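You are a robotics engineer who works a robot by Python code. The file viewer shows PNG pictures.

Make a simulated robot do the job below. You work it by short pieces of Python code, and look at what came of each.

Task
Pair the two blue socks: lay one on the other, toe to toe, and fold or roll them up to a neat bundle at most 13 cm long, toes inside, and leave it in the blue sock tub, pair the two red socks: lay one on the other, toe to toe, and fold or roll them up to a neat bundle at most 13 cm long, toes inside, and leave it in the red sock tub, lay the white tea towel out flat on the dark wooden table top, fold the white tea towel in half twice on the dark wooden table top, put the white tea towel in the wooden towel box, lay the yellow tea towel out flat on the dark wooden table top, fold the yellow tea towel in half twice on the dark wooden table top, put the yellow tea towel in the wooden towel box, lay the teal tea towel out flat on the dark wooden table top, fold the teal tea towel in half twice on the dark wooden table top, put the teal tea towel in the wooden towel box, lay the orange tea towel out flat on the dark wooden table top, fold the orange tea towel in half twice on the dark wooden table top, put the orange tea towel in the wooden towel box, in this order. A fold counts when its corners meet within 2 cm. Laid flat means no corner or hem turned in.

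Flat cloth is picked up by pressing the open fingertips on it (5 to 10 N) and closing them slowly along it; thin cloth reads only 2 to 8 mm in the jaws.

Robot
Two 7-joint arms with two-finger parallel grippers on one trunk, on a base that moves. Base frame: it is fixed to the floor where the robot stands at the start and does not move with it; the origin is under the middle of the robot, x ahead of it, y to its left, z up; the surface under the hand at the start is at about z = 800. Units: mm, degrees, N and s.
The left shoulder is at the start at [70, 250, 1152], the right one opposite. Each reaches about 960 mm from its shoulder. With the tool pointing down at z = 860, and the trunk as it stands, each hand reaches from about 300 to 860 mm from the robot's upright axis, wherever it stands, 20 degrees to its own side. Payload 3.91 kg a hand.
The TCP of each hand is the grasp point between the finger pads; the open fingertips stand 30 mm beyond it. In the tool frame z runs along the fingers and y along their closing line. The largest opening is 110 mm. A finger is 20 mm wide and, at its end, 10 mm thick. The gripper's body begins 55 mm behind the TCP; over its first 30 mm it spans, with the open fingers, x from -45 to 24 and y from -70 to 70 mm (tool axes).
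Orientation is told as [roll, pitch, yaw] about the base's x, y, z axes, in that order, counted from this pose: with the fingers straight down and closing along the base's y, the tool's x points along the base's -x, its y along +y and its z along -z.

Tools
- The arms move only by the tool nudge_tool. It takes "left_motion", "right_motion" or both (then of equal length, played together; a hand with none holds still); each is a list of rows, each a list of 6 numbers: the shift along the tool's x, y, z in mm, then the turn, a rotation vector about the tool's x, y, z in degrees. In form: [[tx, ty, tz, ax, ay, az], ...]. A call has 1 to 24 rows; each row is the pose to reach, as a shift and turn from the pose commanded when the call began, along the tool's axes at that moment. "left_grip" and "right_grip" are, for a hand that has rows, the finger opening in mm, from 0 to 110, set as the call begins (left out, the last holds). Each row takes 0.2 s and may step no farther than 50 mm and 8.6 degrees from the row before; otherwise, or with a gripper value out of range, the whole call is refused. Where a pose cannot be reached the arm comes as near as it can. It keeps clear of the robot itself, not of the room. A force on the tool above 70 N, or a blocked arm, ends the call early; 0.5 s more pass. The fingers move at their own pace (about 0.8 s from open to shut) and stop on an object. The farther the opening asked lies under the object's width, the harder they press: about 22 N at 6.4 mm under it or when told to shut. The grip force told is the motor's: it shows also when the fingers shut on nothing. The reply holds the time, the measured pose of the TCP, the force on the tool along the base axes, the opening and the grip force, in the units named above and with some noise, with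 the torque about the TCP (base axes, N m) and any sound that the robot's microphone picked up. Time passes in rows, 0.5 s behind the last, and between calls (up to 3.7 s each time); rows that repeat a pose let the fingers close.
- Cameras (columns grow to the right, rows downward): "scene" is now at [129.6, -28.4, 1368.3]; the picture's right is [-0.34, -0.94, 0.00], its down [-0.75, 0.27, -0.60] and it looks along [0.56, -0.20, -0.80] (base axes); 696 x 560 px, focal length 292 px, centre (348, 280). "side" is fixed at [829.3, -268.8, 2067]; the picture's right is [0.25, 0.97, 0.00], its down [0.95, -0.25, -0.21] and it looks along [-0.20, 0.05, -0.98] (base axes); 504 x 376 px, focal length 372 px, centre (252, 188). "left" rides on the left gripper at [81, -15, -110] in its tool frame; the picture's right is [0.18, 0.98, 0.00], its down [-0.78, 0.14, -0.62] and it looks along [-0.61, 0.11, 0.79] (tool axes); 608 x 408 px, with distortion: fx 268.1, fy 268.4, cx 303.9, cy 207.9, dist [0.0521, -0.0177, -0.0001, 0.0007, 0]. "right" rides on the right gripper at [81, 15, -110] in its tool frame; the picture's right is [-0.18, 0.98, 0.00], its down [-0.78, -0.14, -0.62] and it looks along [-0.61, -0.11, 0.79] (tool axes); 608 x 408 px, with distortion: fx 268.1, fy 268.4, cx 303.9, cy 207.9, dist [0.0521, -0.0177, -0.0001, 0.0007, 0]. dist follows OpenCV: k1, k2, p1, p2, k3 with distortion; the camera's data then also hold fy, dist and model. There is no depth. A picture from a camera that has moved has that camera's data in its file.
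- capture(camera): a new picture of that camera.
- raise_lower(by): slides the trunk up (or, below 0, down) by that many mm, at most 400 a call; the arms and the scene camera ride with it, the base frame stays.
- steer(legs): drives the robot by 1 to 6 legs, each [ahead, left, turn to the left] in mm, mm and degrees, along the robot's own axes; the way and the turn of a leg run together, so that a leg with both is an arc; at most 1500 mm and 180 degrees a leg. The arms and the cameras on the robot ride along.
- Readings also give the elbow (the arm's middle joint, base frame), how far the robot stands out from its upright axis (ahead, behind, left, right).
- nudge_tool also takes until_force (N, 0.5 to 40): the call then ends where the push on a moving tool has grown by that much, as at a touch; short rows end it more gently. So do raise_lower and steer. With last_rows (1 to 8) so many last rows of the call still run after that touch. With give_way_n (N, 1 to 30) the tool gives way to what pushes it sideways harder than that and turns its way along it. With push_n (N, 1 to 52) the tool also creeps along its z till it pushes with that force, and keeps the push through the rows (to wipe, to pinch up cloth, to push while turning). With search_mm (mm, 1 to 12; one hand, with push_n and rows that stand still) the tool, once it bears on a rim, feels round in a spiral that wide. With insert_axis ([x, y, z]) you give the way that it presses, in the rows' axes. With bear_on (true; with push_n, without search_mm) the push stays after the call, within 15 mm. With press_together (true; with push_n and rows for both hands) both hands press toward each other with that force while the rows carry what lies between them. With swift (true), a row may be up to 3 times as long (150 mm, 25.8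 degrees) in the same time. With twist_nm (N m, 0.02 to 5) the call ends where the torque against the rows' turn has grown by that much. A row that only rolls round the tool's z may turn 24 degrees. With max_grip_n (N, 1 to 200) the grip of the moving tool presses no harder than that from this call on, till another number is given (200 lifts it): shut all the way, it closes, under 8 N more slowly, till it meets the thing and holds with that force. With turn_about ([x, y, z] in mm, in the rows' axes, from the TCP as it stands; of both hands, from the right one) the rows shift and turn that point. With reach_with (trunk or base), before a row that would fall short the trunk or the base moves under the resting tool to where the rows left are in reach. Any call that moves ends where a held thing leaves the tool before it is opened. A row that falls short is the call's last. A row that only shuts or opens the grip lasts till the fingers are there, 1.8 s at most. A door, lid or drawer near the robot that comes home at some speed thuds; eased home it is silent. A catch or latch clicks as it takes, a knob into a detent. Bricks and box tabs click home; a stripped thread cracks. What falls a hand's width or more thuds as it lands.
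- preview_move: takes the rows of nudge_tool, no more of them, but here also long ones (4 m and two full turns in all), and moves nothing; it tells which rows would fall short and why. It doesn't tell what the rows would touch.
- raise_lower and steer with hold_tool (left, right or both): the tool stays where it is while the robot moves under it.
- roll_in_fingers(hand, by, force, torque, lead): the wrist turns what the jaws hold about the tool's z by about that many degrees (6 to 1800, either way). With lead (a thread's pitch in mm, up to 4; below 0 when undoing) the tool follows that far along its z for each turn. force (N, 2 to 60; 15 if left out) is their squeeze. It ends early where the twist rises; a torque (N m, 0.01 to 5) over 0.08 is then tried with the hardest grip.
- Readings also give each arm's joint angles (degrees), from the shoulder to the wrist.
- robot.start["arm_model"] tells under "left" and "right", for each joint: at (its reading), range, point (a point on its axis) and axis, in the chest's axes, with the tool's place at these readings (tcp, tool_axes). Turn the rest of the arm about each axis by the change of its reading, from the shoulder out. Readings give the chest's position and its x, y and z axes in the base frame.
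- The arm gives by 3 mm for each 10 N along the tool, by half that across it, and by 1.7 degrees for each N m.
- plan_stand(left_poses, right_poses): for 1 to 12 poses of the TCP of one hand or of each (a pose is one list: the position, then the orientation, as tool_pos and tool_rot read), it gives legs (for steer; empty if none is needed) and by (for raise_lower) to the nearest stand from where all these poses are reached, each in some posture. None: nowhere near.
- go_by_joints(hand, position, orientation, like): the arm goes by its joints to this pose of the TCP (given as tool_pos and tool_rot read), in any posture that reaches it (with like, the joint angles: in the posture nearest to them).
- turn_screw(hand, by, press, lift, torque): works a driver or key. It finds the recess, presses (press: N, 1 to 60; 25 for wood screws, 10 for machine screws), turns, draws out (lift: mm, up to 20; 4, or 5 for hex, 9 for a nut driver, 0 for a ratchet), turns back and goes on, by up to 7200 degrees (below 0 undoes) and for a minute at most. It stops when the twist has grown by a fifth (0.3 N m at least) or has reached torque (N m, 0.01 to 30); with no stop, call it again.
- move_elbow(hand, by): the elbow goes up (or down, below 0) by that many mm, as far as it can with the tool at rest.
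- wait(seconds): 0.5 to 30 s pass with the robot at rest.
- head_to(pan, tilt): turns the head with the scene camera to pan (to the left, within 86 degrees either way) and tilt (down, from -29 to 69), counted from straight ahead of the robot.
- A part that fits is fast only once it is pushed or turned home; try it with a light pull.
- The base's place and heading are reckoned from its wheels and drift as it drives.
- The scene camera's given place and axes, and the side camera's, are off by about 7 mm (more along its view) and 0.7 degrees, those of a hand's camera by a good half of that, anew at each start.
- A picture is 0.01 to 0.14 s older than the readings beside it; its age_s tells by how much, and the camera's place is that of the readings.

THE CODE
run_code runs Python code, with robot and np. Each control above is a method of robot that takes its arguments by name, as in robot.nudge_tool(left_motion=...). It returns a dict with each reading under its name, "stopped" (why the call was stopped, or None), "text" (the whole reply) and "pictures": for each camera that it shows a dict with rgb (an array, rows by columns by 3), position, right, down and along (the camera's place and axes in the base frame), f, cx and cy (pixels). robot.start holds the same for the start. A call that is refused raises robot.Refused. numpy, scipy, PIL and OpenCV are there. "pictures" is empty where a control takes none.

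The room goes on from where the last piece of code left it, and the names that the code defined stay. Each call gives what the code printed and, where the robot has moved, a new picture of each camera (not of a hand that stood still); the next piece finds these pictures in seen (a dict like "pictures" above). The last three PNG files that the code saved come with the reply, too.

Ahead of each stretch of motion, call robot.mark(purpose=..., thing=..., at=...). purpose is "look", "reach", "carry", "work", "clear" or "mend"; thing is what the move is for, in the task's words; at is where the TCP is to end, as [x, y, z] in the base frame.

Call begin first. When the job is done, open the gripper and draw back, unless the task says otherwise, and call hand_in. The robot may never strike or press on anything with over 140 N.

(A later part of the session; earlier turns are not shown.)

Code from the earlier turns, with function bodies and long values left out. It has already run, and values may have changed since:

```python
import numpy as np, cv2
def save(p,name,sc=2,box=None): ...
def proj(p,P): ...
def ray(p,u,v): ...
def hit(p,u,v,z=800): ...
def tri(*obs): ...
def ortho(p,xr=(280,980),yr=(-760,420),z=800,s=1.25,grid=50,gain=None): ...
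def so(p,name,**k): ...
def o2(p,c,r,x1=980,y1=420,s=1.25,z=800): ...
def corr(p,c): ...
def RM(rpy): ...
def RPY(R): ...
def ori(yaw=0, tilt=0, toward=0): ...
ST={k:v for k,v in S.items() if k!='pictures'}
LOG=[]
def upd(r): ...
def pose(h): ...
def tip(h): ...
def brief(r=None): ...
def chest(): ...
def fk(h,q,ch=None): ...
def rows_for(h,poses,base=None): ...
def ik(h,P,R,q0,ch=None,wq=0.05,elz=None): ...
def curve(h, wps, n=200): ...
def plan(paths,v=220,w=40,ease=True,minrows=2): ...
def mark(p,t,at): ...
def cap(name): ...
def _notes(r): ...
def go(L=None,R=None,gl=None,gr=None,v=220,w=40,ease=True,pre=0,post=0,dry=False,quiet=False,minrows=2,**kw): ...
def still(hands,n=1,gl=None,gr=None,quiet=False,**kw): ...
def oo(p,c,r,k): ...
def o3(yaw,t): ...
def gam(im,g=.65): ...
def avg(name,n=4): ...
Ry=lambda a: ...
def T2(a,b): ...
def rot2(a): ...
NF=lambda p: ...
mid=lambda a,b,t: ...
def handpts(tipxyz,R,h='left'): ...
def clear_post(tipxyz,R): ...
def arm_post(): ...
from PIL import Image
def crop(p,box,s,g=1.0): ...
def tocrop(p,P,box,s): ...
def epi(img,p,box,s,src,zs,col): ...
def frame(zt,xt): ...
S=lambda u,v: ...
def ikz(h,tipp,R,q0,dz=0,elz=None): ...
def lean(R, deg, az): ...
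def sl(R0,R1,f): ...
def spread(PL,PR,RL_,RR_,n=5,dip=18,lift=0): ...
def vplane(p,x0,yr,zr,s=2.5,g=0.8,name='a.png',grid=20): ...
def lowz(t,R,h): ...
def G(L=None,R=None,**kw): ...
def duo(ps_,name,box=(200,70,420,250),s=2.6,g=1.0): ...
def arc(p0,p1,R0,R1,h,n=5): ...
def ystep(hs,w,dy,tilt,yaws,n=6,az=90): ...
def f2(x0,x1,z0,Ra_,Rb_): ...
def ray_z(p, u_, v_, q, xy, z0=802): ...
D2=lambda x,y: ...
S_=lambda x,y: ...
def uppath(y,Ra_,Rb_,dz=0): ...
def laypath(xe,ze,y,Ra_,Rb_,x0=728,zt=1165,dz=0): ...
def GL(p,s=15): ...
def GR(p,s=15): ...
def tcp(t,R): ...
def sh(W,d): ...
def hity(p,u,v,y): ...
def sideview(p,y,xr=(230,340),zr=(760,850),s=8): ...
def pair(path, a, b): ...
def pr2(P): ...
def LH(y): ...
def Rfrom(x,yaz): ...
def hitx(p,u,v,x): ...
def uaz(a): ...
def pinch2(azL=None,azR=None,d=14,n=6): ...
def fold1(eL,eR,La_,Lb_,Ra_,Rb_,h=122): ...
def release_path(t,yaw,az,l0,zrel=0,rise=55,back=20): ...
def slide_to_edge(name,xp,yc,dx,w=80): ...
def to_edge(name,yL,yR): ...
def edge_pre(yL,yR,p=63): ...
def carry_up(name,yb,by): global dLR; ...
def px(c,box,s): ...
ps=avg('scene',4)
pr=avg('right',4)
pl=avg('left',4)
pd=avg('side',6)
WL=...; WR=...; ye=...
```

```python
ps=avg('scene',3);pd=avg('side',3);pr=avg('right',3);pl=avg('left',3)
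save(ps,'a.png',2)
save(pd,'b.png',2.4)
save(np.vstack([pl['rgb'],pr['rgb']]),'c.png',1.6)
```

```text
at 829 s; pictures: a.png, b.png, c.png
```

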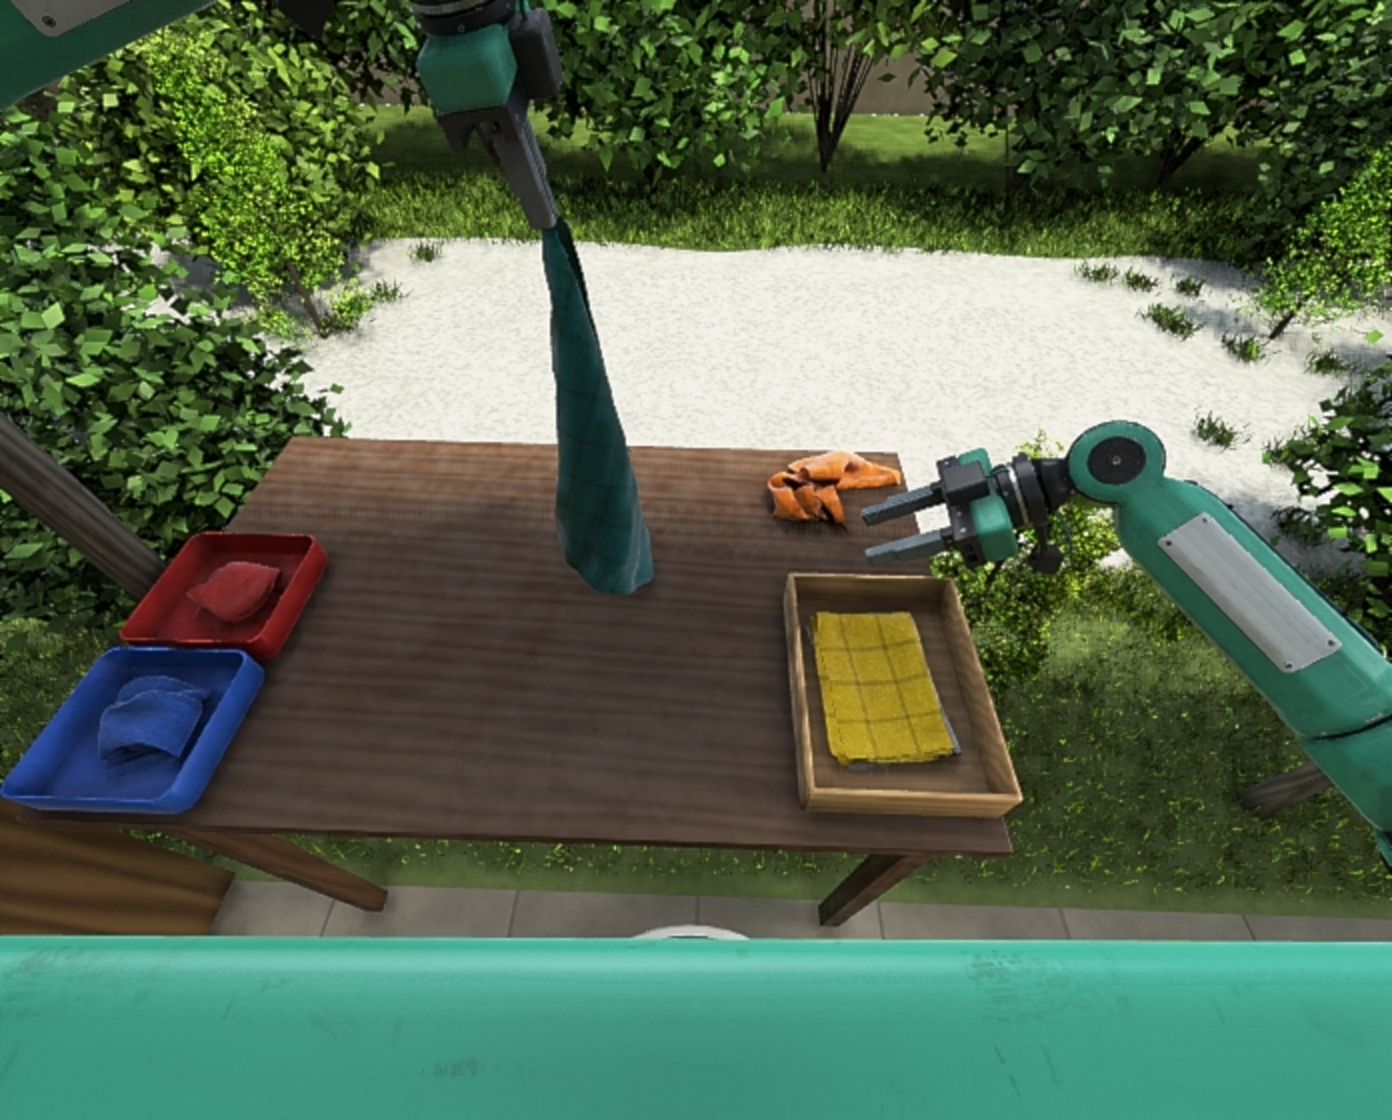

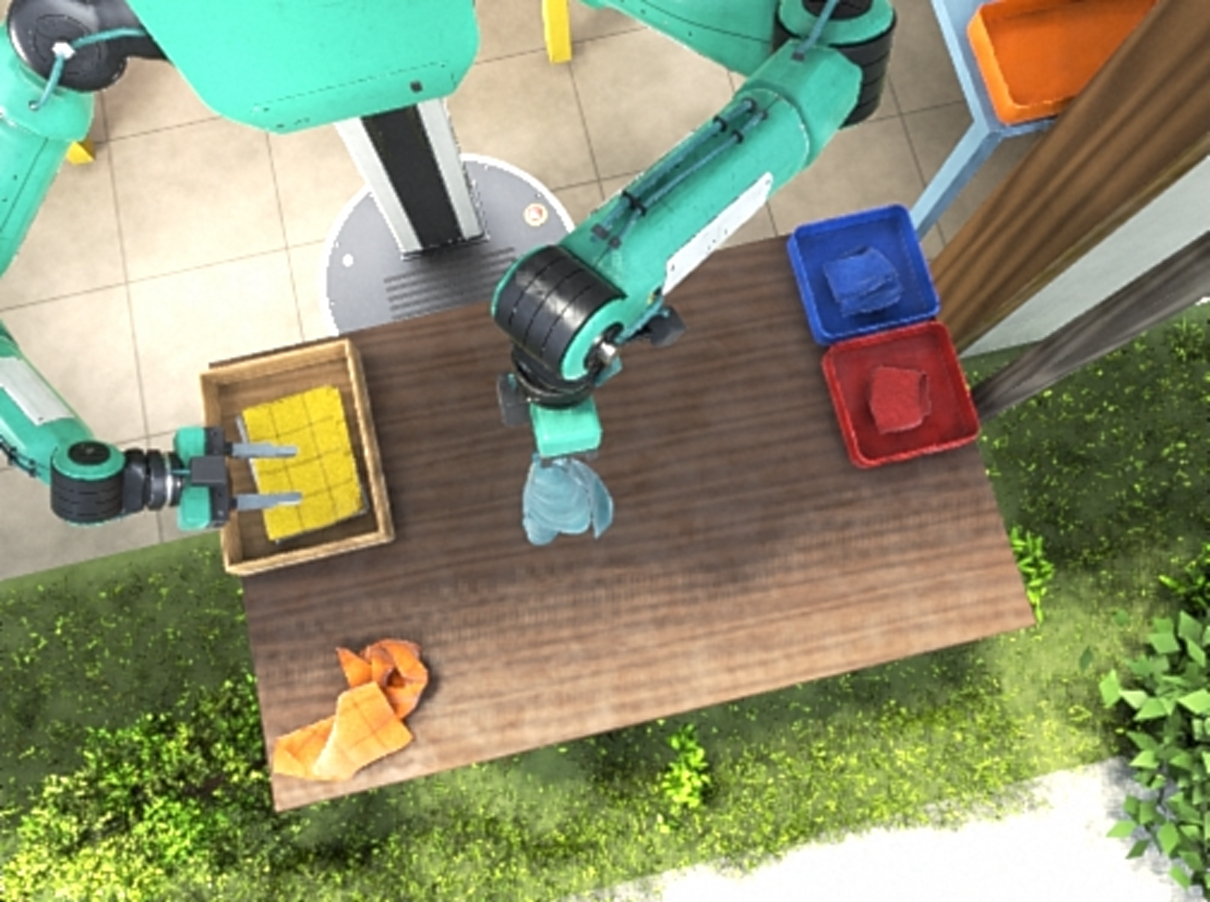

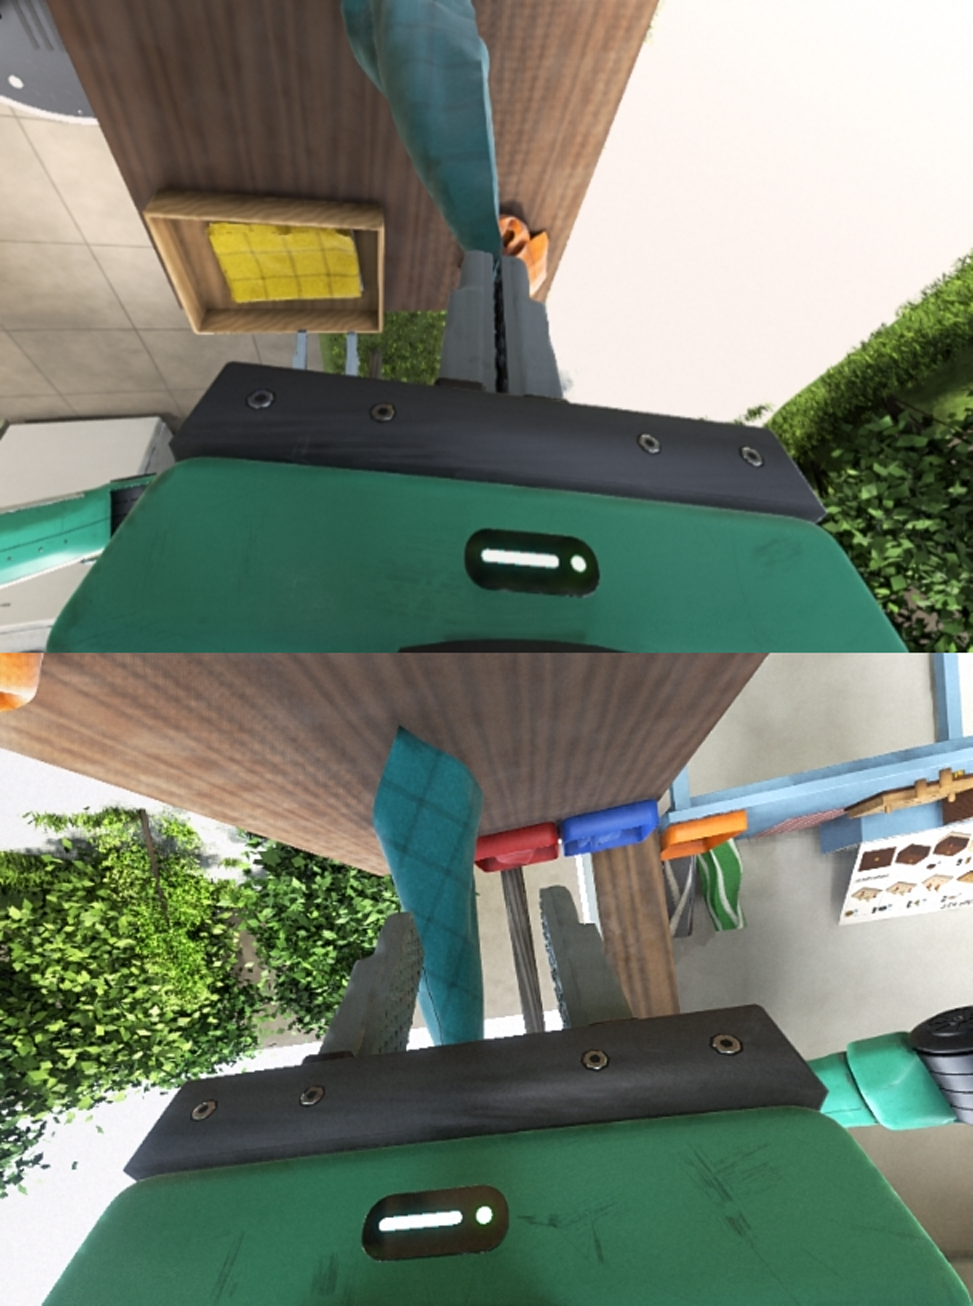

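```python
q=np.array(ST['left_joints'] if 'left_joints' in ST else [112.6,31.6,-86.9,85.1,103,-92.9,-35.6])
print([k for k in ST.keys()])
def chain(h,q,seq,**k):
    for t_,R_ in seq:
        q,e,el=ikz(h,t_,R_,q,**k);print(np.round(t_),q,e,el)
print('CCW')
chain('left',q,[((658,-264,1279),lean(ori(y),t,0)) for y,t in[(-90,12),(-40,10),(10,8),(60,6),(85,5),(100,5),(112,5)]])
print('CW')
chain('left',q,[((658,-264,1279),lean(ori(y),t,0)) for y,t in[(-90,12),(-120,10),(-151,8)]]+[((690,-230,1250),lean(ori(-190,20,-90),8,0)),((729,-212,1178),lean(ori(-226,36,-90),8,0)),((500,-212,1000),lean(ori(-246,30,-70),8,0)),((350,-212,815),ori(-266,33,-40)),((350,-212,815),ori(-290,33,-40))])
```

```text
['stopped', 'text', 'time', 'left_tool_pos', 'left_tool_rot', 'left_wrist_force', 'left_moment', 'left_gripper_width', 'left_finger_force', 'left_joint angles', 'left_elbow', 'right_tool_pos', 'right_tool_rot', 'right_wrist_force', 'right_moment', 'right_gripper_width', 'right_finger_force', 'right_joint angles', 'right_elbow', 'trunk travel left (down, up)', 'robot x, y, heading', 'stands out', 'chest position', 'chest axes', 'head pan, tilt', 'arm_model', "left joints allow a turn about the tool's z of", "right joints allow a turn about the tool's z of", 'stopped in row 5 (right hand)', 'left_mean force', 'right_mean force', 'stopped in row 3 (right hand)', 'stopped in row 4 (right hand)', 'stopped in row 3 (left hand)', 'stopped in row 4 (left hand)', 'stopped in row 6 (left hand)', 'stopped in row 8 (left hand)', 'stopped in row 5 (left hand)', 'right hand out of reach, approached as far as the arm can', 'stopped in row 2 (right hand)']
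CCW
[ 658 -264 1279] [114.  28. -90.  83. 100. -97. -35.] 0.0 [ 402.   26. 1400.]
[ 658 -264 1279] [116.  27. -93.  81. 104. -96.  14.] 0.0 [ 400.   21. 1410.]
[ 658 -264 1279] [119.  26. -97.  79. 108. -95.  62.] 0.0 [ 396.   16. 1424.]
[ 658 -264 1279] [ 122.   25. -103.   78.  113.  -94.  110.] 0.0 [ 390.    8. 1440.]
[ 658 -264 1279] [ 123.   24. -106.   77.  116.  -93.  134.] 0.0 [ 386.    3. 1450.]
[ 658 -264 1279] [ 124.   24. -108.   77.  117.  -92.  149.] 0.0 [ 383.    1. 1456.]
[ 658 -264 1279] [ 125.   24. -109.   77.  118.  -91.  160.] 0.0 [ 381.   -0. 1460.]
CW
[ 658 -264 1279] [114.  28. -90.  83. 100. -97. -35.] 0.0 [ 402.   26. 1400.]
[ 658 -264 1279] [113.  27. -88.  81. 101. -99. -65.] 0.0 [ 407.   22. 1393.]
[ 658 -264 1279] [ 112.   26.  -87.   79.  101. -102.  -97.] 0.0 [ 412.   17. 1388.]
[ 690 -230 1250] [ 102.   35.  -78.   78.  105.  -91. -145.] 0.0 [ 401.   73. 1322.]
[ 729 -212 1178] [  76.   36.  -49.   86.   90.  -89. -170.] 78.1 [ 397.   80. 1181.]
[ 500 -212 1000] [ 125.   52. -145.  129.   77.  -24. -170.] 7.0 [ 289.  164. 1382.]
[ 350 -212  815] [  77.   57. -136.  139.    0.  -50. -147.] 0.1 [ 289.  185. 1184.]
[ 350 -212  815] [  84.   53. -144.  139.   -3.  -50. -163.] 0.0 [ 318.  168. 1205.]
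at 829 s; pictures: none, as the robot has not moved
```

```python
for i,r in enumerate(LOG):
    if i<255 or 'left_tool_pos' not in r: continue
    if r['left_tool_pos'][2]>950 or r['right_tool_pos'][2]>1000:
        print(i,r['time'],'L',r['left_tool_pos'],r['left_tool_rot'],r['left_gripper_width'],'R',r['right_tool_pos'],r['right_tool_rot'],r['right_gripper_width'],r.get('robot x, y, heading'))
```

```text
280 640.8 L [453.1, -160.6, 1091.9] [8.3, -14.5, -92.0] 4.4 R [448.3, -263.5, 1098.4] [-8.2, -15.0, 92.3] 4.7 [-102.6, -196.6, 0.1]
281 642.5 L [452.2, -387.6, 1091.8] [8.3, -14.2, -91.9] 4.4 R [448.1, -490.4, 1097.8] [-8.2, -15.3, 92.4] 4.7 [-102.2, -422.5, 0.4]
282 646.2 L [593.8, -592.1, 1059.1] [4.4, -15.2, -91.4] 4.4 R [591.0, -696.2, 1066.7] [-4.2, -15.0, 91.2] 4.7 [-102.2, -422.9, 0.4]
283 648.6 L [513.9, -594.8, 954.8] [17.3, -14.6, -94.3] 4.4 R [510.0, -698.7, 961.6] [-17.5, -14.6, 94.6] 4.7 [-102.2, -422.9, 0.4]
286 659.3 L [481.1, -285.5, 1008.4] [-0.2, 0.4, -30.1] 33.5 R [560.8, -582.4, 847.9] [0.0, -9.9, 90.1] 5.5 [-102.2, -422.9, 0.4]
287 659.9 L [481.1, -285.6, 1008.3] [-0.2, 0.4, -30.1] 33.5 R [560.8, -582.4, 847.9] [0.0, -9.9, 90.1] 5.5 [-102.2, -422.9, 0.4]
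288 661.9 L [481.6, -285.7, 1008.2] [-0.2, 0.4, -30.1] 33.5 R [489.2, -620.5, 997.6] [0.0, -0.1, 109.6] 34.6 [-102.2, -422.9, 0.4]
289 664.2 L [634.8, -62.0, 1007.5] [-0.4, 0.2, -30.0] 33.5 R [643.7, -397.2, 997.0] [0.0, -0.1, 109.8] 34.6 [48.9, -204.6, 0.5]
290 667.4 L [803.9, 23.3, 880.9] [4.0, 0.1, -128.0] 33.5 R [599.7, -408.1, 1035.2] [0.1, -60.0, 90.1] 50.4 [48.8, -204.7, 0.5]
291 669.1 L [806.7, 34.3, 835.1] [2.3, 0.0, -127.2] 33.5 R [599.8, -407.9, 1035.2] [0.1, -60.0, 90.1] 50.4 [48.8, -204.8, 0.5]
292 670.4 L [806.9, 33.9, 829.6] [2.1, 0.1, -127.2] 33.3 R [598.7, -407.5, 1035.3] [0.1, -60.0, 89.7] 50.4 [48.8, -204.7, 0.5]
293 672.0 L [808.0, 32.1, 830.1] [2.3, 0.1, -127.3] 2.1 R [599.1, -407.9, 1035.5] [0.1, -60.0, 89.6] 50.4 [48.8, -204.8, 0.5]
294 675.2 L [630.4, -85.8, 1307.4] [11.8, -7.7, -91.4] 1.8 R [599.4, -407.5, 1035.0] [0.2, -60.0, 89.6] 50.4 [48.8, -204.8, 0.5]
295 676.4 L [630.1, -85.8, 1307.4] [11.8, -7.6, -91.4] 1.8 R [599.0, -407.6, 1035.2] [0.2, -60.0, 89.6] 50.4 [48.8, -204.8, 0.5]
296 684.7 L [581.8, -85.7, 1306.6] [11.8, -7.6, -91.4] 1.8 R [550.8, -407.7, 1034.7] [0.3, -60.0, 89.5] 50.4 [3.6, -201.6, 0.2]
297 690.8 L [655.5, -67.2, 1308.5] [-10.9, 5.1, 85.5] 1.8 R [475.8, -212.6, 1041.9] [-0.3, -74.9, 28.2] 46.5 [3.8, -201.6, 0.2]
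298 698.8 L [655.2, -66.0, 1308.5] [-10.9, 5.2, 85.5] 1.8 R [563.7, -122.6, 1079.1] [0.4, -78.3, -8.2] 46.5 [3.8, -201.6, 0.2]
299 701.4 L [655.4, -65.8, 1308.4] [-10.9, 5.2, 85.5] 1.8 R [621.7, -135.5, 1062.8] [-0.5, -77.7, -7.6] 46.5 [3.8, -201.6, 0.2]
300 703.2 L [655.3, -65.8, 1308.5] [-10.9, 5.2, 85.5] 1.8 R [621.1, -136.0, 1062.9] [-1.1, -77.6, -7.0] 1.8 [3.8, -201.6, 0.2]
301 708.3 L [706.7, -71.0, 1245.1] [-13.7, 20.0, 78.0] 1.8 R [700.5, -319.6, 1253.6] [-14.2, -0.4, 90.1] 1.8 [3.8, -201.6, 0.2]
302 711.9 L [725.6, -60.2, 1202.6] [-11.4, 35.2, 81.3] 1.8 R [718.4, -321.6, 1214.6] [-14.2, 0.0, 90.0] 1.8 [3.8, -201.6, 0.2]
337 784.5 L [449.0, -151.0, 1097.6] [8.1, -14.7, -92.3] 4.4 R [445.6, -252.4, 1104.2] [-8.4, -14.8, 92.1] 4.4 [-93.7, -202.8, 0.4]
338 786.8 L [451.2, -371.2, 1097.0] [8.2, -14.6, -92.1] 4.4 R [448.4, -472.5, 1103.6] [-8.4, -14.8, 92.3] 4.4 [-94.4, -420.3, 0.4]
339 790.6 L [592.8, -574.5, 1065.4] [4.1, -14.9, -91.2] 4.4 R [588.9, -675.5, 1072.6] [-4.1, -14.9, 91.0] 4.4 [-94.4, -420.1, 0.4]
343 802.3 L [741.1, -299.3, 979.6] [3.4, -7.1, -25.2] 34.3 R [736.8, -503.1, 970.3] [-1.0, -9.8, 55.0] 34.3 [54.5, -398.6, 0.8]
344 805.2 L [836.5, -265.8, 887.4] [9.1, 0.1, -78.1] 30.4 R [602.4, -600.5, 1034.7] [0.2, -58.1, 84.8] 46.3 [54.5, -398.6, 0.8]
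345 807.3 L [851.5, -248.6, 837.1] [3.0, -0.2, -77.9] 30.4 R [602.4, -600.4, 1034.7] [0.2, -58.1, 84.8] 46.3 [54.5, -398.6, 0.8]
346 808.5 L [851.8, -248.7, 829.8] [3.2, -0.2, -77.9] 30.4 R [602.0, -600.5, 1034.8] [0.2, -58.1, 84.9] 46.3 [54.5, -398.6, 0.8]
347 809.9 L [853.0, -249.2, 830.3] [3.4, -0.1, -77.9] 0.0 R [602.2, -600.5, 1034.8] [0.2, -58.1, 84.9] 46.3 [54.5, -398.6, 0.8]
348 811.9 L [840.7, -250.5, 855.3] [7.5, -0.2, -78.0] 0.0 R [602.5, -600.5, 1034.7] [0.2, -58.1, 84.8] 46.3 [54.5, -398.6, 0.8]
349 812.4 L [841.2, -250.5, 855.2] [7.4, -0.1, -78.0] 28.1 R [602.5, -600.5, 1034.7] [0.2, -58.1, 84.8] 46.3 [54.5, -398.6, 0.8]
350 813.3 L [851.0, -250.6, 835.0] [7.2, 0.0, -76.2] 28.1 R [602.4, -600.3, 1034.7] [0.2, -58.1, 84.8] 46.3 [54.5, -398.6, 0.8]
351 814.2 L [851.6, -250.4, 831.4] [7.2, 0.0, -76.2] 28.1 R [601.7, -600.6, 1035.1] [0.1, -58.1, 84.9] 46.3 [54.5, -398.6, 0.8]
352 815.4 L [850.4, -251.4, 830.7] [11.1, -0.2, -75.8] 1.8 R [602.5, -600.8, 1034.8] [0.2, -58.1, 84.9] 46.3 [54.5, -398.6, 0.8]
353 818.5 L [702.4, -260.3, 1308.3] [11.7, -7.6, -91.6] 1.8 R [603.0, -600.4, 1034.5] [0.3, -58.1, 84.8] 46.3 [54.5, -398.6, 0.8]
354 820.2 L [652.2, -260.2, 1308.0] [11.9, -7.5, -91.5] 1.8 R [552.8, -600.5, 1034.4] [0.3, -58.1, 84.8] 46.3 [5.6, -399.0, 0.5]
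at 829 s; pictures: none, as the robot has not moved
```

```python
tl=tip('left')
def LY(y,a=11,b=6): return lean(lean(ori(y),b,-90),a,0)
WL=[(tl+[1,0,0],LY(-26)),(tl+[2,0,0],LY(40)),(tl+[3,0,0],LY(104,11,5))]
WR=[((540,-510,1022),o3(66,64)),((515,-445,1028),o3(46,70)),((505,-395,1034),o3(26,75))]
mark('reach','teal tea towel',(505,-395,1034))
go(L=WL,R=WR,v=200,w=41)
```

```text
t 836.7 stopped None
  left tcp [ 656.  -261.5 1307.7] tip [ 661.8 -264.3 1278.4] rot [ -9.7   7.8 103. ] F [0.1 0.1 0. ] w 1.8 g 22.1 
      q [ 123.2   28.9 -103.4   83.1  112.5  -85.7  155.4] el [ 374.1   32.1 1441.9]
  right tcp [ 479.1 -408.2 1041.5] tip [ 505.1 -395.5 1033.6] rot [ -1.3 -74.7  27.3] F [0.2 0.  0.8] w 46.3 g 0.0 
      q [  4.    9.6 -39.3 136.8 -12.  -62.   18.8] el [ 122.  -701.2  855. ]
at 837 s; pictures: scene, right, left, side
```

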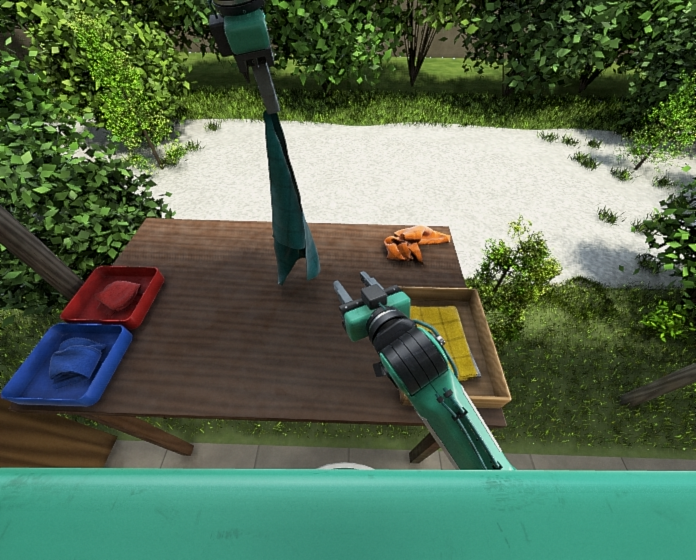

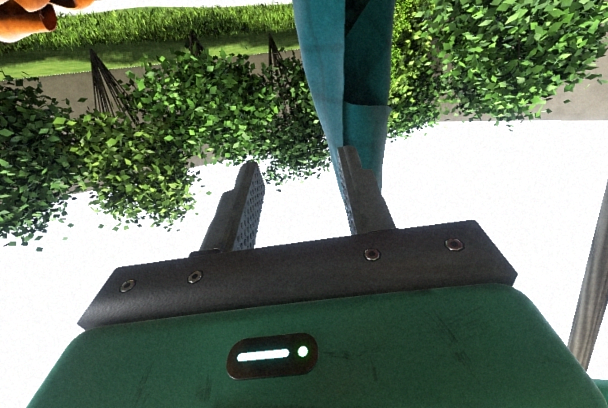

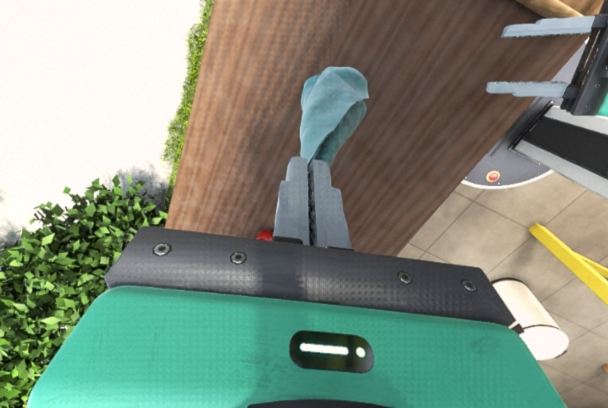

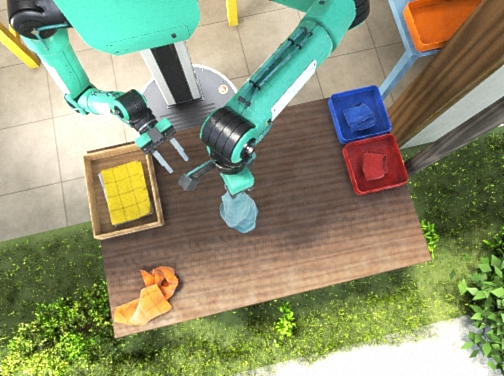

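```python
for i in range(14): cap('side')
ps=avg('scene',3);pr=avg('right',3);pl=avg('left',3)
b1=(240,100,350,300);b2=(270,0,430,220);b3=(270,50,400,180)
save(crop(ps,b1,5,.6),'a.png',1)
save(crop(pr,b2,5,.6),'b.png',1)
save(crop(pl,b3,7,.9),'c.png',1)
```

```text
at 840 s; pictures: a.png, b.png, c.png
```

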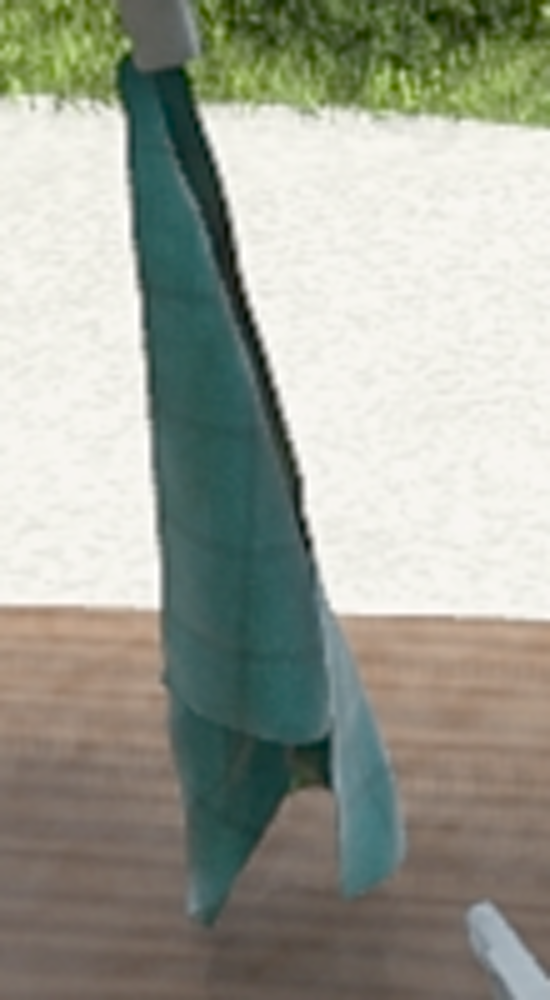

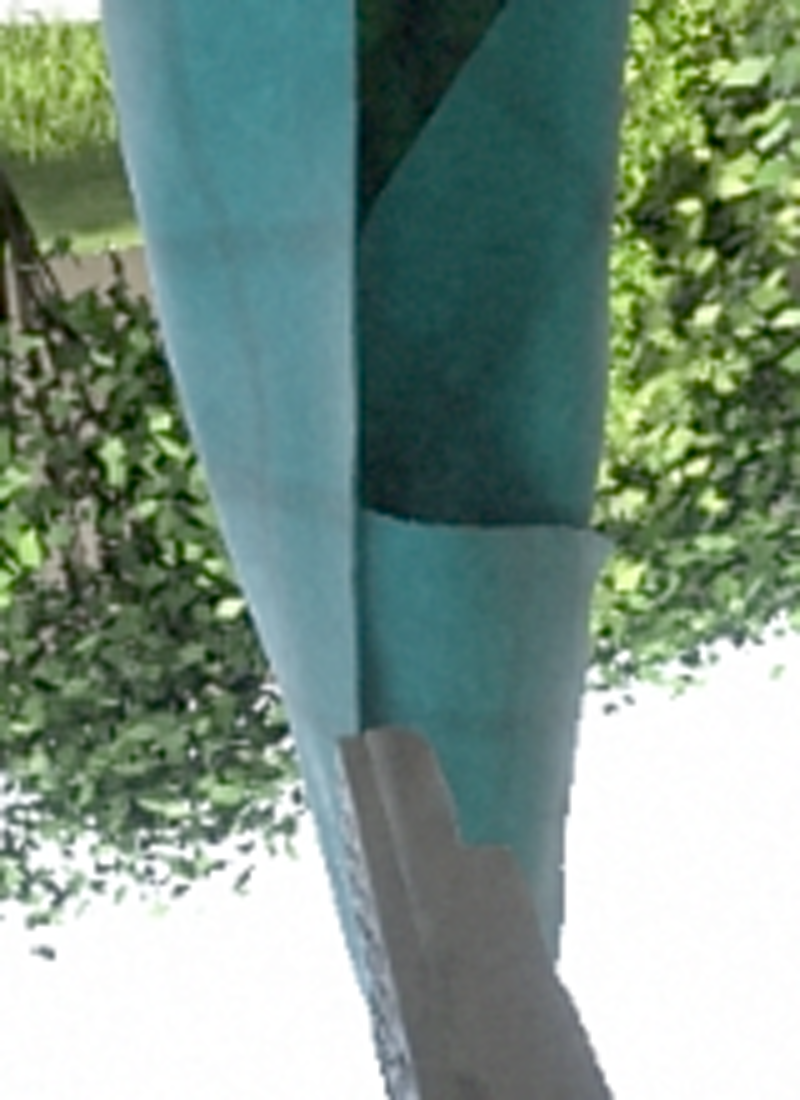

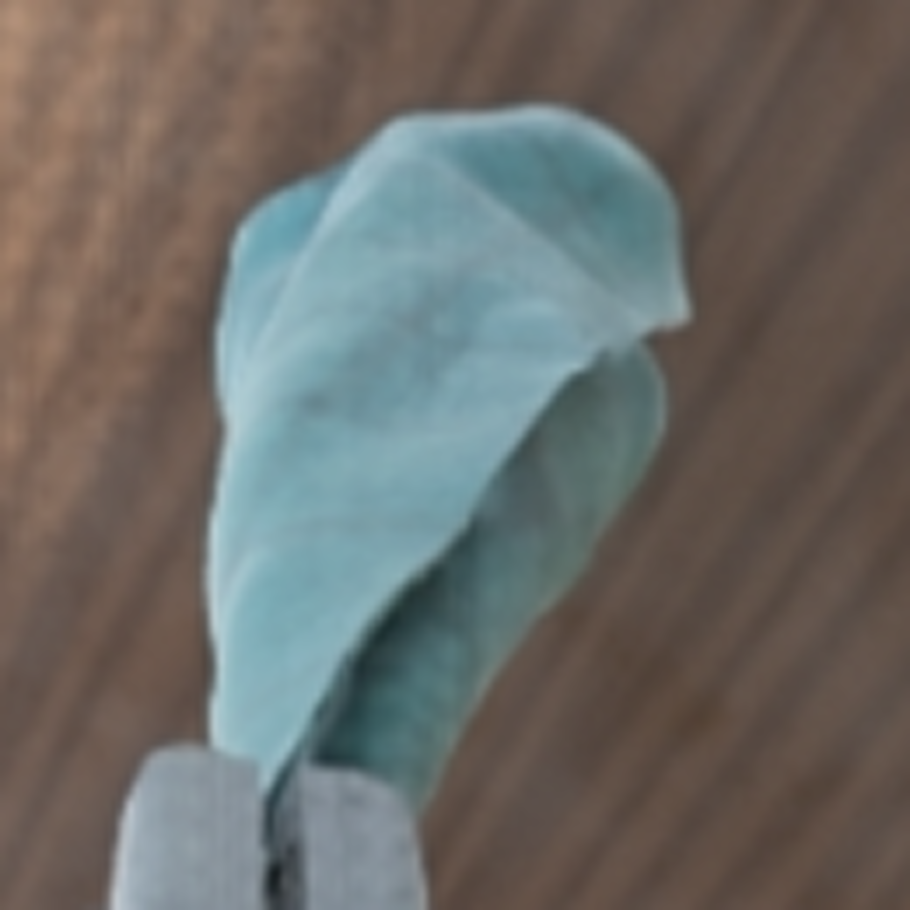

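```python
print('B',tri((ps,*px((165,682),b1,5)),(pr,*px((612,540),b2,5))))
print('D',tri((ps,*px((345,897),b1,5)),(pl,*px((690,320),b3,7))))
print(ps['position'],pr['position'],pl['position'])
pd=avg('side',4);b4=(205,175,275,245)
save(crop(pd,b4,12,1),'a.png',1)
B=tri((ps,*px((165,682),b1,5)),(pr,*px((612,540),b2,5)))[0]
print(tocrop(pd,B,b4,12),tocrop(pl,B,b3,7))
for z in (1040,1030,1020): print(z,hit(ps,*px((250,732),b1,5),z=z),hit(ps,*px((325,735),b1,5),z=z))
```

```text
B (array([ 627.2, -225.6, 1027.5]), [0.8505041454592112, 0.8505041454592872])
D (array([ 608.9, -295.6,  900. ]), [0.07381781704457868, 0.07381781704452026])
[ 138.5 -396.4 1470.3] [ 360.7 -448.4  996.9] [ 668.5 -330.4 1434.1]
(535, 201) (482, 671)
1040 [ 582.6 -271.2 1040. ] [ 581.6 -302.9 1040. ]
1030 [ 592.9 -268.3 1030. ] [ 591.9 -300.7 1030. ]
1020 [ 603.2 -265.4 1020. ] [ 602.2 -298.6 1020. ]
at 840 s; pictures: a.png
```

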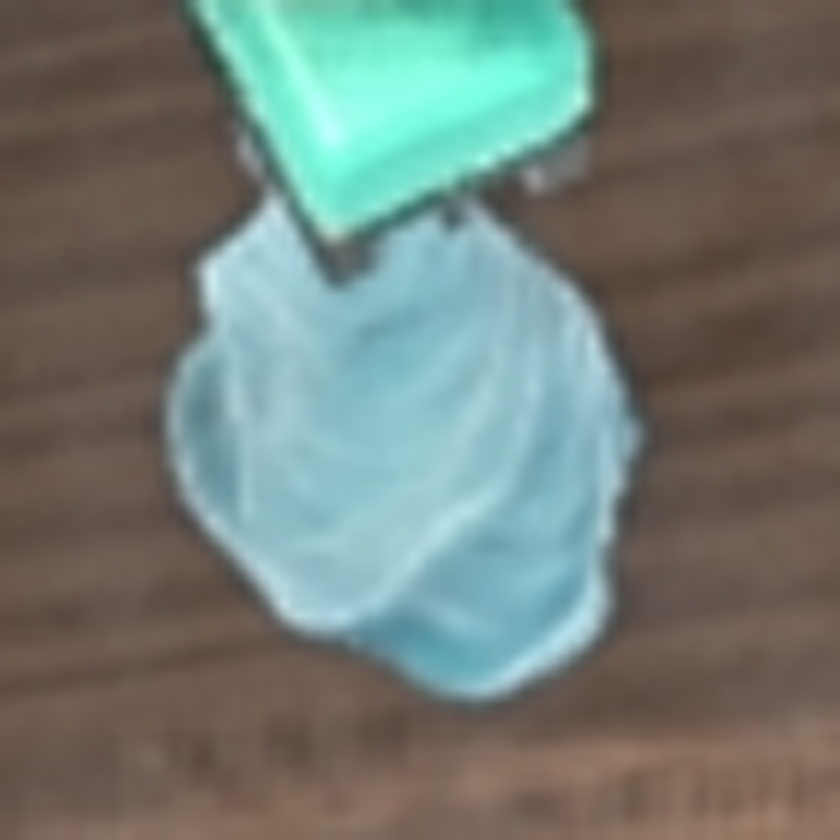

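```python
for c in [(690,320),(683,270),(678,210),(640,150),(600,118),(540,105)]:
    print(c,[hit(pl,*px(c,b3,7),z=z).round(1) for z in (900,890)])
for c in [(345,897),(375,882),(402,860)]:
    print(c,[hit(ps,*px(c,b1,5),z=z).round(1) for z in (900,890)])
# free edge above D
for cs,cl in [((337,800),(650,328))]:
    print(tri((ps,*px(cs,b1,5)),(pl,*px(cl,b3,7))))
print(ST['trunk travel left (down, up)'],ST['stands out'])
# preview of the grab
go(R=[((560,-305,935),o3(5,72)),((628,-300,912),o3(-8,72))],dry=True)
qr=ST['right_joint angles']
chain('right',qr,[((560,-305,935),o3(5,72)),((628,-300,912),o3(-8,72))])
```

```text
(690, 320) [array([ 609. , -295.6,  900. ]), array([ 607.8, -295. ,  890. ])]
(683, 270) [array([ 616.5, -304.9,  900. ]), array([ 615.5, -304.4,  890. ])]
(678, 210) [array([ 624.6, -316. ,  900. ]), array([ 623.8, -315.8,  890. ])]
(640, 150) [array([ 639.8, -323.6,  900. ]), array([ 639.2, -323.5,  890. ])]
(600, 118) [array([ 652.1, -325.7,  900. ]), array([ 651.8, -325.6,  890. ])]
(540, 105) [array([ 666.7, -322.2,  900. ]), array([ 666.7, -322.1,  890. ])]
(345, 897) [array([ 608.9, -295.5,  900. ]), array([ 617.2, -293.7,  890. ])]
(375, 882) [array([ 619.2, -309.8,  900. ]), array([ 627.7, -308.3,  890. ])]
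(402, 860) [array([ 634.5, -322.4,  900. ]), array([ 643.2, -321.1,  890. ])]
(array([ 622.7, -294.8,  956.8]), [0.6860923818246418, 0.6860923818245948])
[-685.0, 255.0] [700.0, 290.0, 510.0, 390.0]
7 rows; every row is in reach
[ 560 -305  935] [  4.  -8. -47. 107. -50. -60.  44.] 0.1 [ 120. -573.  858.]
[ 628 -300  912] [ 12. -16. -43.  90. -61. -64.  57.] 0.0 [ 170. -524.  879.]
at 840 s; pictures: scene, side
```

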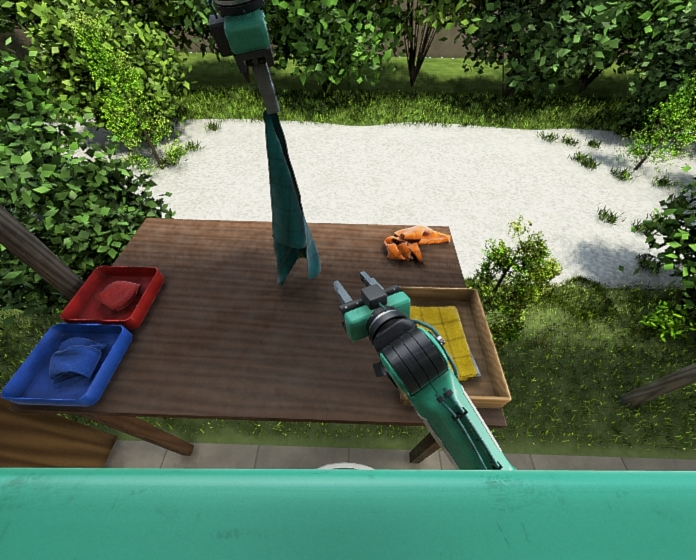

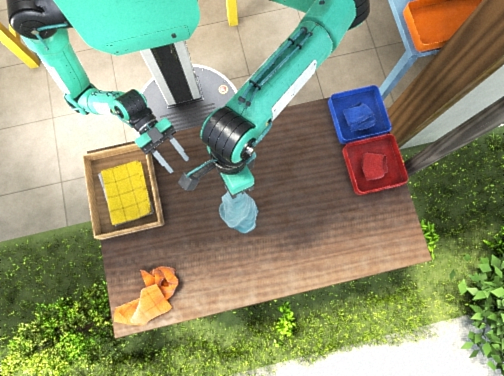

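```python
import io,contextlib
def PV(L=None,R=None,**k):
    with contextlib.redirect_stdout(io.StringIO()): r=go(L=L,R=R,dry=True,**k)
    return r['text'][:330]
for az in (-15,-22,-30,-38):
    t=np.array([624,-308,912.]);u=uaz(az)
    print(az,PV(R=[(t-70*u+[0,-10,25],o3(az+12,72)),(t,o3(az,72))]))
    chain('right',qr,[(t-70*u+[0,-10,25],o3(az+12,72)),(t,o3(az,72))])
```

```text
-15 every row is in reach
[ 556. -300.  937.] [  7. -10. -51. 103. -58. -69.  52.] 0.1 [ 136. -558.  863.]
[ 624. -308.  912.] [ 14. -16. -46.  87. -64. -72.  63.] 0.0 [ 185. -522.  884.]
-22 every row is in reach
[ 559. -292.  937.] [ 10. -13. -53.  98. -62. -77.  59.] 0.1 [ 157. -540.  872.]
[ 624. -308.  912.] [ 17. -18. -48.  82. -66. -80.  69.] 0.0 [ 203. -509.  894.]
-30 every row is in reach
[ 563. -283.  937.] [ 14. -16. -55.  91. -65. -85.  65.] 0.1 [ 181. -517.  885.]
[ 624. -308.  912.] [ 21. -20. -49.  75. -67. -88.  74.] 0.0 [ 223. -493.  909.]
-38 every row is in reach
[ 569. -275.  937.] [ 18. -20. -56.  83. -67. -93.  71.] 0.1 [ 204. -492.  902.]
[ 624. -308.  912.] [ 28. -21. -52.  68. -63. -98.  81.] 0.0 [ 257. -486.  929.]
at 840 s; pictures: scene, side
```

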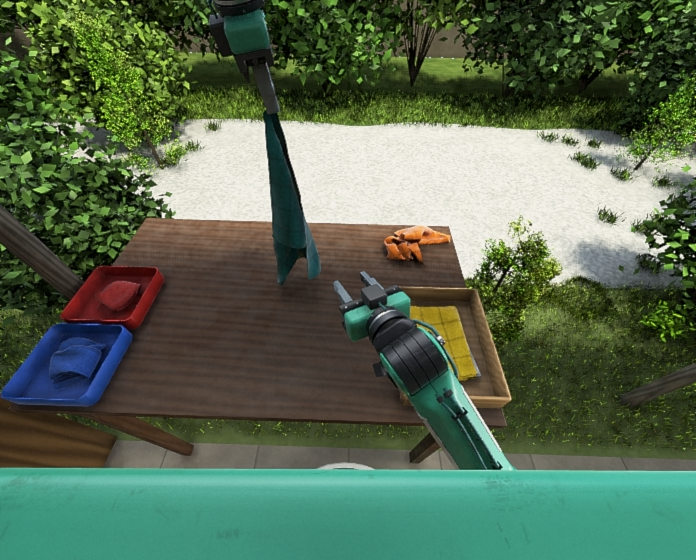

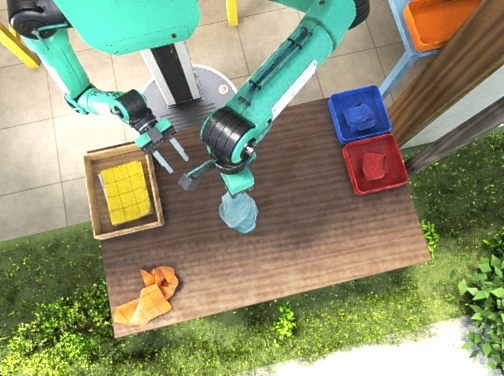

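```python
def ylay(x,y0,zt,ze,Ra_,Rb_,dz=0):
    P=[(38,-15,.06),(92,-58,.25),(153,-116,.5),(214,-185,.8)]
    return [((x,y0+a,zt+b+dz),sl(Ra_,Rb_,f)) for a,b,f in P]+[((x,y0+257,ze),Rb_)]
def rawPV(WL,WR):
    a={}
    if WL is not None:a['left_motion']=rows_for('left',[(np.array(t,float)-30*R[:,2],R) for t,R in WL])
    if WR is not None:a['right_motion']=rows_for('right',[(np.array(t,float)-30*R[:,2],R) for t,R in WR])
    return robot.preview_move(**a)['text'][:600]
for sh,dzt in [(0,0),(-64,0),(-110,0)]:
    y0=-470+sh
    La=lean(ori(0,14,180),8,-90);Lb=ori(-38,28,-115);Ra=lean(ori(0),14,-90);Rb=lean(ori(0),28,-90)
    WL=[(tip('left'),pose('left')[1]),(tip('left'),pose('left')[1]),((680,-330,1230),ori(60)),((700,-400,1130),ori(25,8,180)),((711,y0,1050),La)]+ylay(711,y0,1047,815,La,Lb)
    WR=[((563,-283,937),o3(-18,72)),((624,-308,912),o3(-30,72)),((520,-360,930),o3(-20,55)),((400,-420,980),o3(-8,28)),((345,y0,1057),Ra)]+ylay(345,y0,1047,821,Ra,Rb,7)
    print(sh,rawPV(WL,WR))
    if sh==-64:
        chain('left',ST['left_joint angles'],WL);chain('right',qr,WR)
```

```text
0 right hand would fall short: row 10 (row 10: the arm would meet the robot's body; short by 22.0 mm and 1.0 degrees; the last pose is in reach with the trunk moved by -100.0 mm; with reach_with the robot looks for a place from which the rows are in reach)
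-64 left hand would fall short: row 5 (row 5: joint 2 at its end (1 is at the shoulder); short by 11.0 mm and 2.0 degrees; another posture of the arm reaches the last pose; with reach_with the robot looks for a place from which the rows are in reach)
[ 662. -264. 1278.] [ 123.   28. -104.   82.  112.  -86.  155.] 0.0 [ 377.   31. 1440.]
[ 662. -264. 1278.] [ 123.   28. -104.   82.  112.  -86.  155.] 0.0 [ 377.   31. 1440.]
[ 680 -330 1230] [ 114.   15. -101.   67.  113.  -95.  110.] 0.0 [ 430.  -60. 1407.]
[ 700 -400 1130] [ 103.    2. -100.   51.  112.  -97.   72.] 0.1 [ 463. -144. 1335.]
[ 711 -534 1050] [ 91. -21. -92.  15. 107. -97.  35.] 8.9 [ 440. -303. 1257.]
[ 711 -496 1032] [ 90. -13. -92.  26. 107. -94.  35.] 0.0 [ 459. -251. 1248.]
[ 711 -442  989] [ 86.  -0. -92.  43. 106. -88.  31.] 0.0 [ 472. -163. 1223.]
[ 711 -381  931] [ 81.  10. -91.  51. 105. -81.  19.] 0.0 [ 465.  -94. 1187.]
[ 711 -320  862] [ 74.  16. -89.  51. 105. -76.  -1.] 0.0 [ 446.  -48. 1143.]
[ 711 -277  815] [ 69.  19. -87.  46. 107. -75. -18.] 0.0 [ 432.  -34. 1114.]
[ 563 -283  937] [ 14. -16. -55.  91. -65. -85.  65.] 0.1 [ 180. -517.  885.]
[ 624 -308  912] [ 21. -20. -49.  75. -67. -88.  74.] 0.0 [ 223. -493.  909.]
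[ 520 -360  930] [  9. -12. -50. 109. -52. -96.  52.] 0.0 [ 151. -547.  868.]
[ 400 -420  980] [  -5.  -21.  -41.  135.  -44. -113.   17.] 15.9 [  61. -490.  881.]
[ 345 -534 1057] [ -13.  -21.  -34.  142.  -62. -113.  -13.] 156.6 [  10. -493.  886.]
[ 345 -496 1039] [ -17.  -21.  -39.  142.  -61. -113.   -8.] 146.0 [ -15. -492.  892.]
[ 345 -442  996] [ -18.  -21.  -43.  136.  -60. -113.   -0.] 127.5 [ -24. -491.  894.]
[ 345 -381  938] [ -16.  -21.  -45.  124.  -56. -113.   11.] 108.7 [ -10. -490.  891.]
[ 345 -320  869] [ -10.  -21.  -47.  108.  -49. -113.   24.] 92.7 [  23. -489.  885.]
[ 345 -277  821] [  -4.  -21.  -50.   95.  -41. -113.   35.] 85.7 [  63. -488.  882.]
-110 left hand would fall short: row 5, 6 (row 5: joint 2 at its end (1 is at the shoulder); short by 50.0 mm and 7.0 degrees; another posture of the arm reaches the last pose; with reach_with the robot looks for a place from which the rows are in reach)
at 840 s; pictures: scene, side
```

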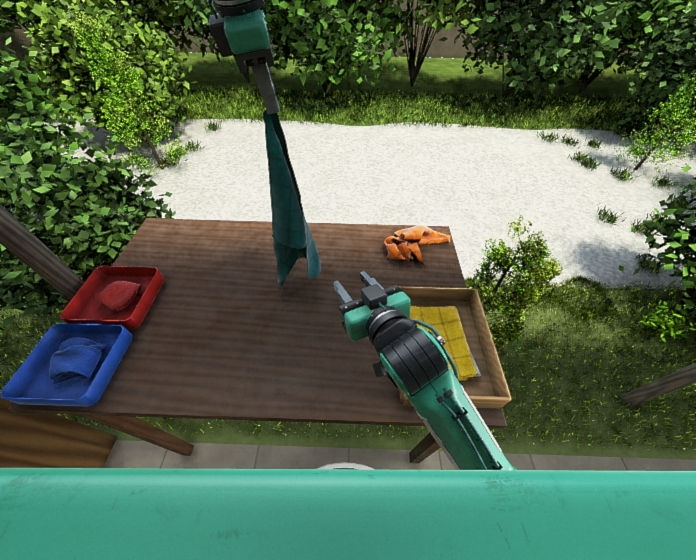

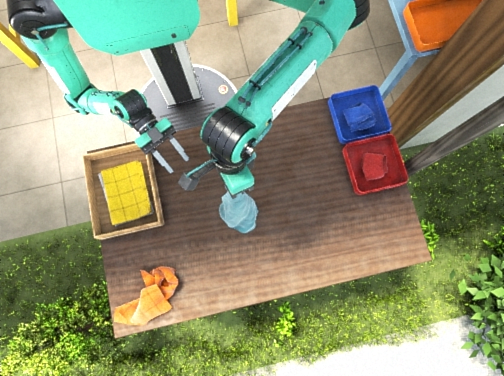

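```python
u=uaz(-30);tD=np.array([627.5,-309.5,911.])
ax=o3(-30,77)[:,2]
mark('reach','teal tea towel',tD)
G(R=[((535,-325,975),o3(-3,76)),(tD-62*ax,o3(-30,77))],v=160,w=38)
for i in range(3): cap('side')
pr=avg('right',3);pl=avg('left',3);ps=avg('scene',3)
b2=(200,0,440,220)
save(crop(pr,b2,4.5,.7),'a.png',1)
print(tocrop(pr,(609,-295.5,900),b2,4.5),tocrop(pr,tD,b2,4.5))
```

```text
t 844.1 stopped None
  left tcp [ 655.8 -261.  1307.7] tip [ 661.6 -263.8 1278.4] rot [ -9.7   7.8 103. ] F [ 0.1 -0.1 -0.1] w 1.8 g 21.5 
      q [ 123.2   28.9 -103.4   83.3  112.5  -85.6  155.5] el [ 374.    32.1 1443. ]
  right tcp [ 549.9 -263.5  932.3] tip [ 575.1 -278.2  925.6] rot [  0.8 -77.  -31.1] F [-0.7 -0.4  0.3] w 46.3 g 0.0 
      q [  37.4  -13.3  -77.1   76.7  -45.2 -111.7   87.5] el [ 314.  -534.1  947. ]
(450, 506) (453, 562)
at 844 s; pictures: scene, right, side, a.png
```

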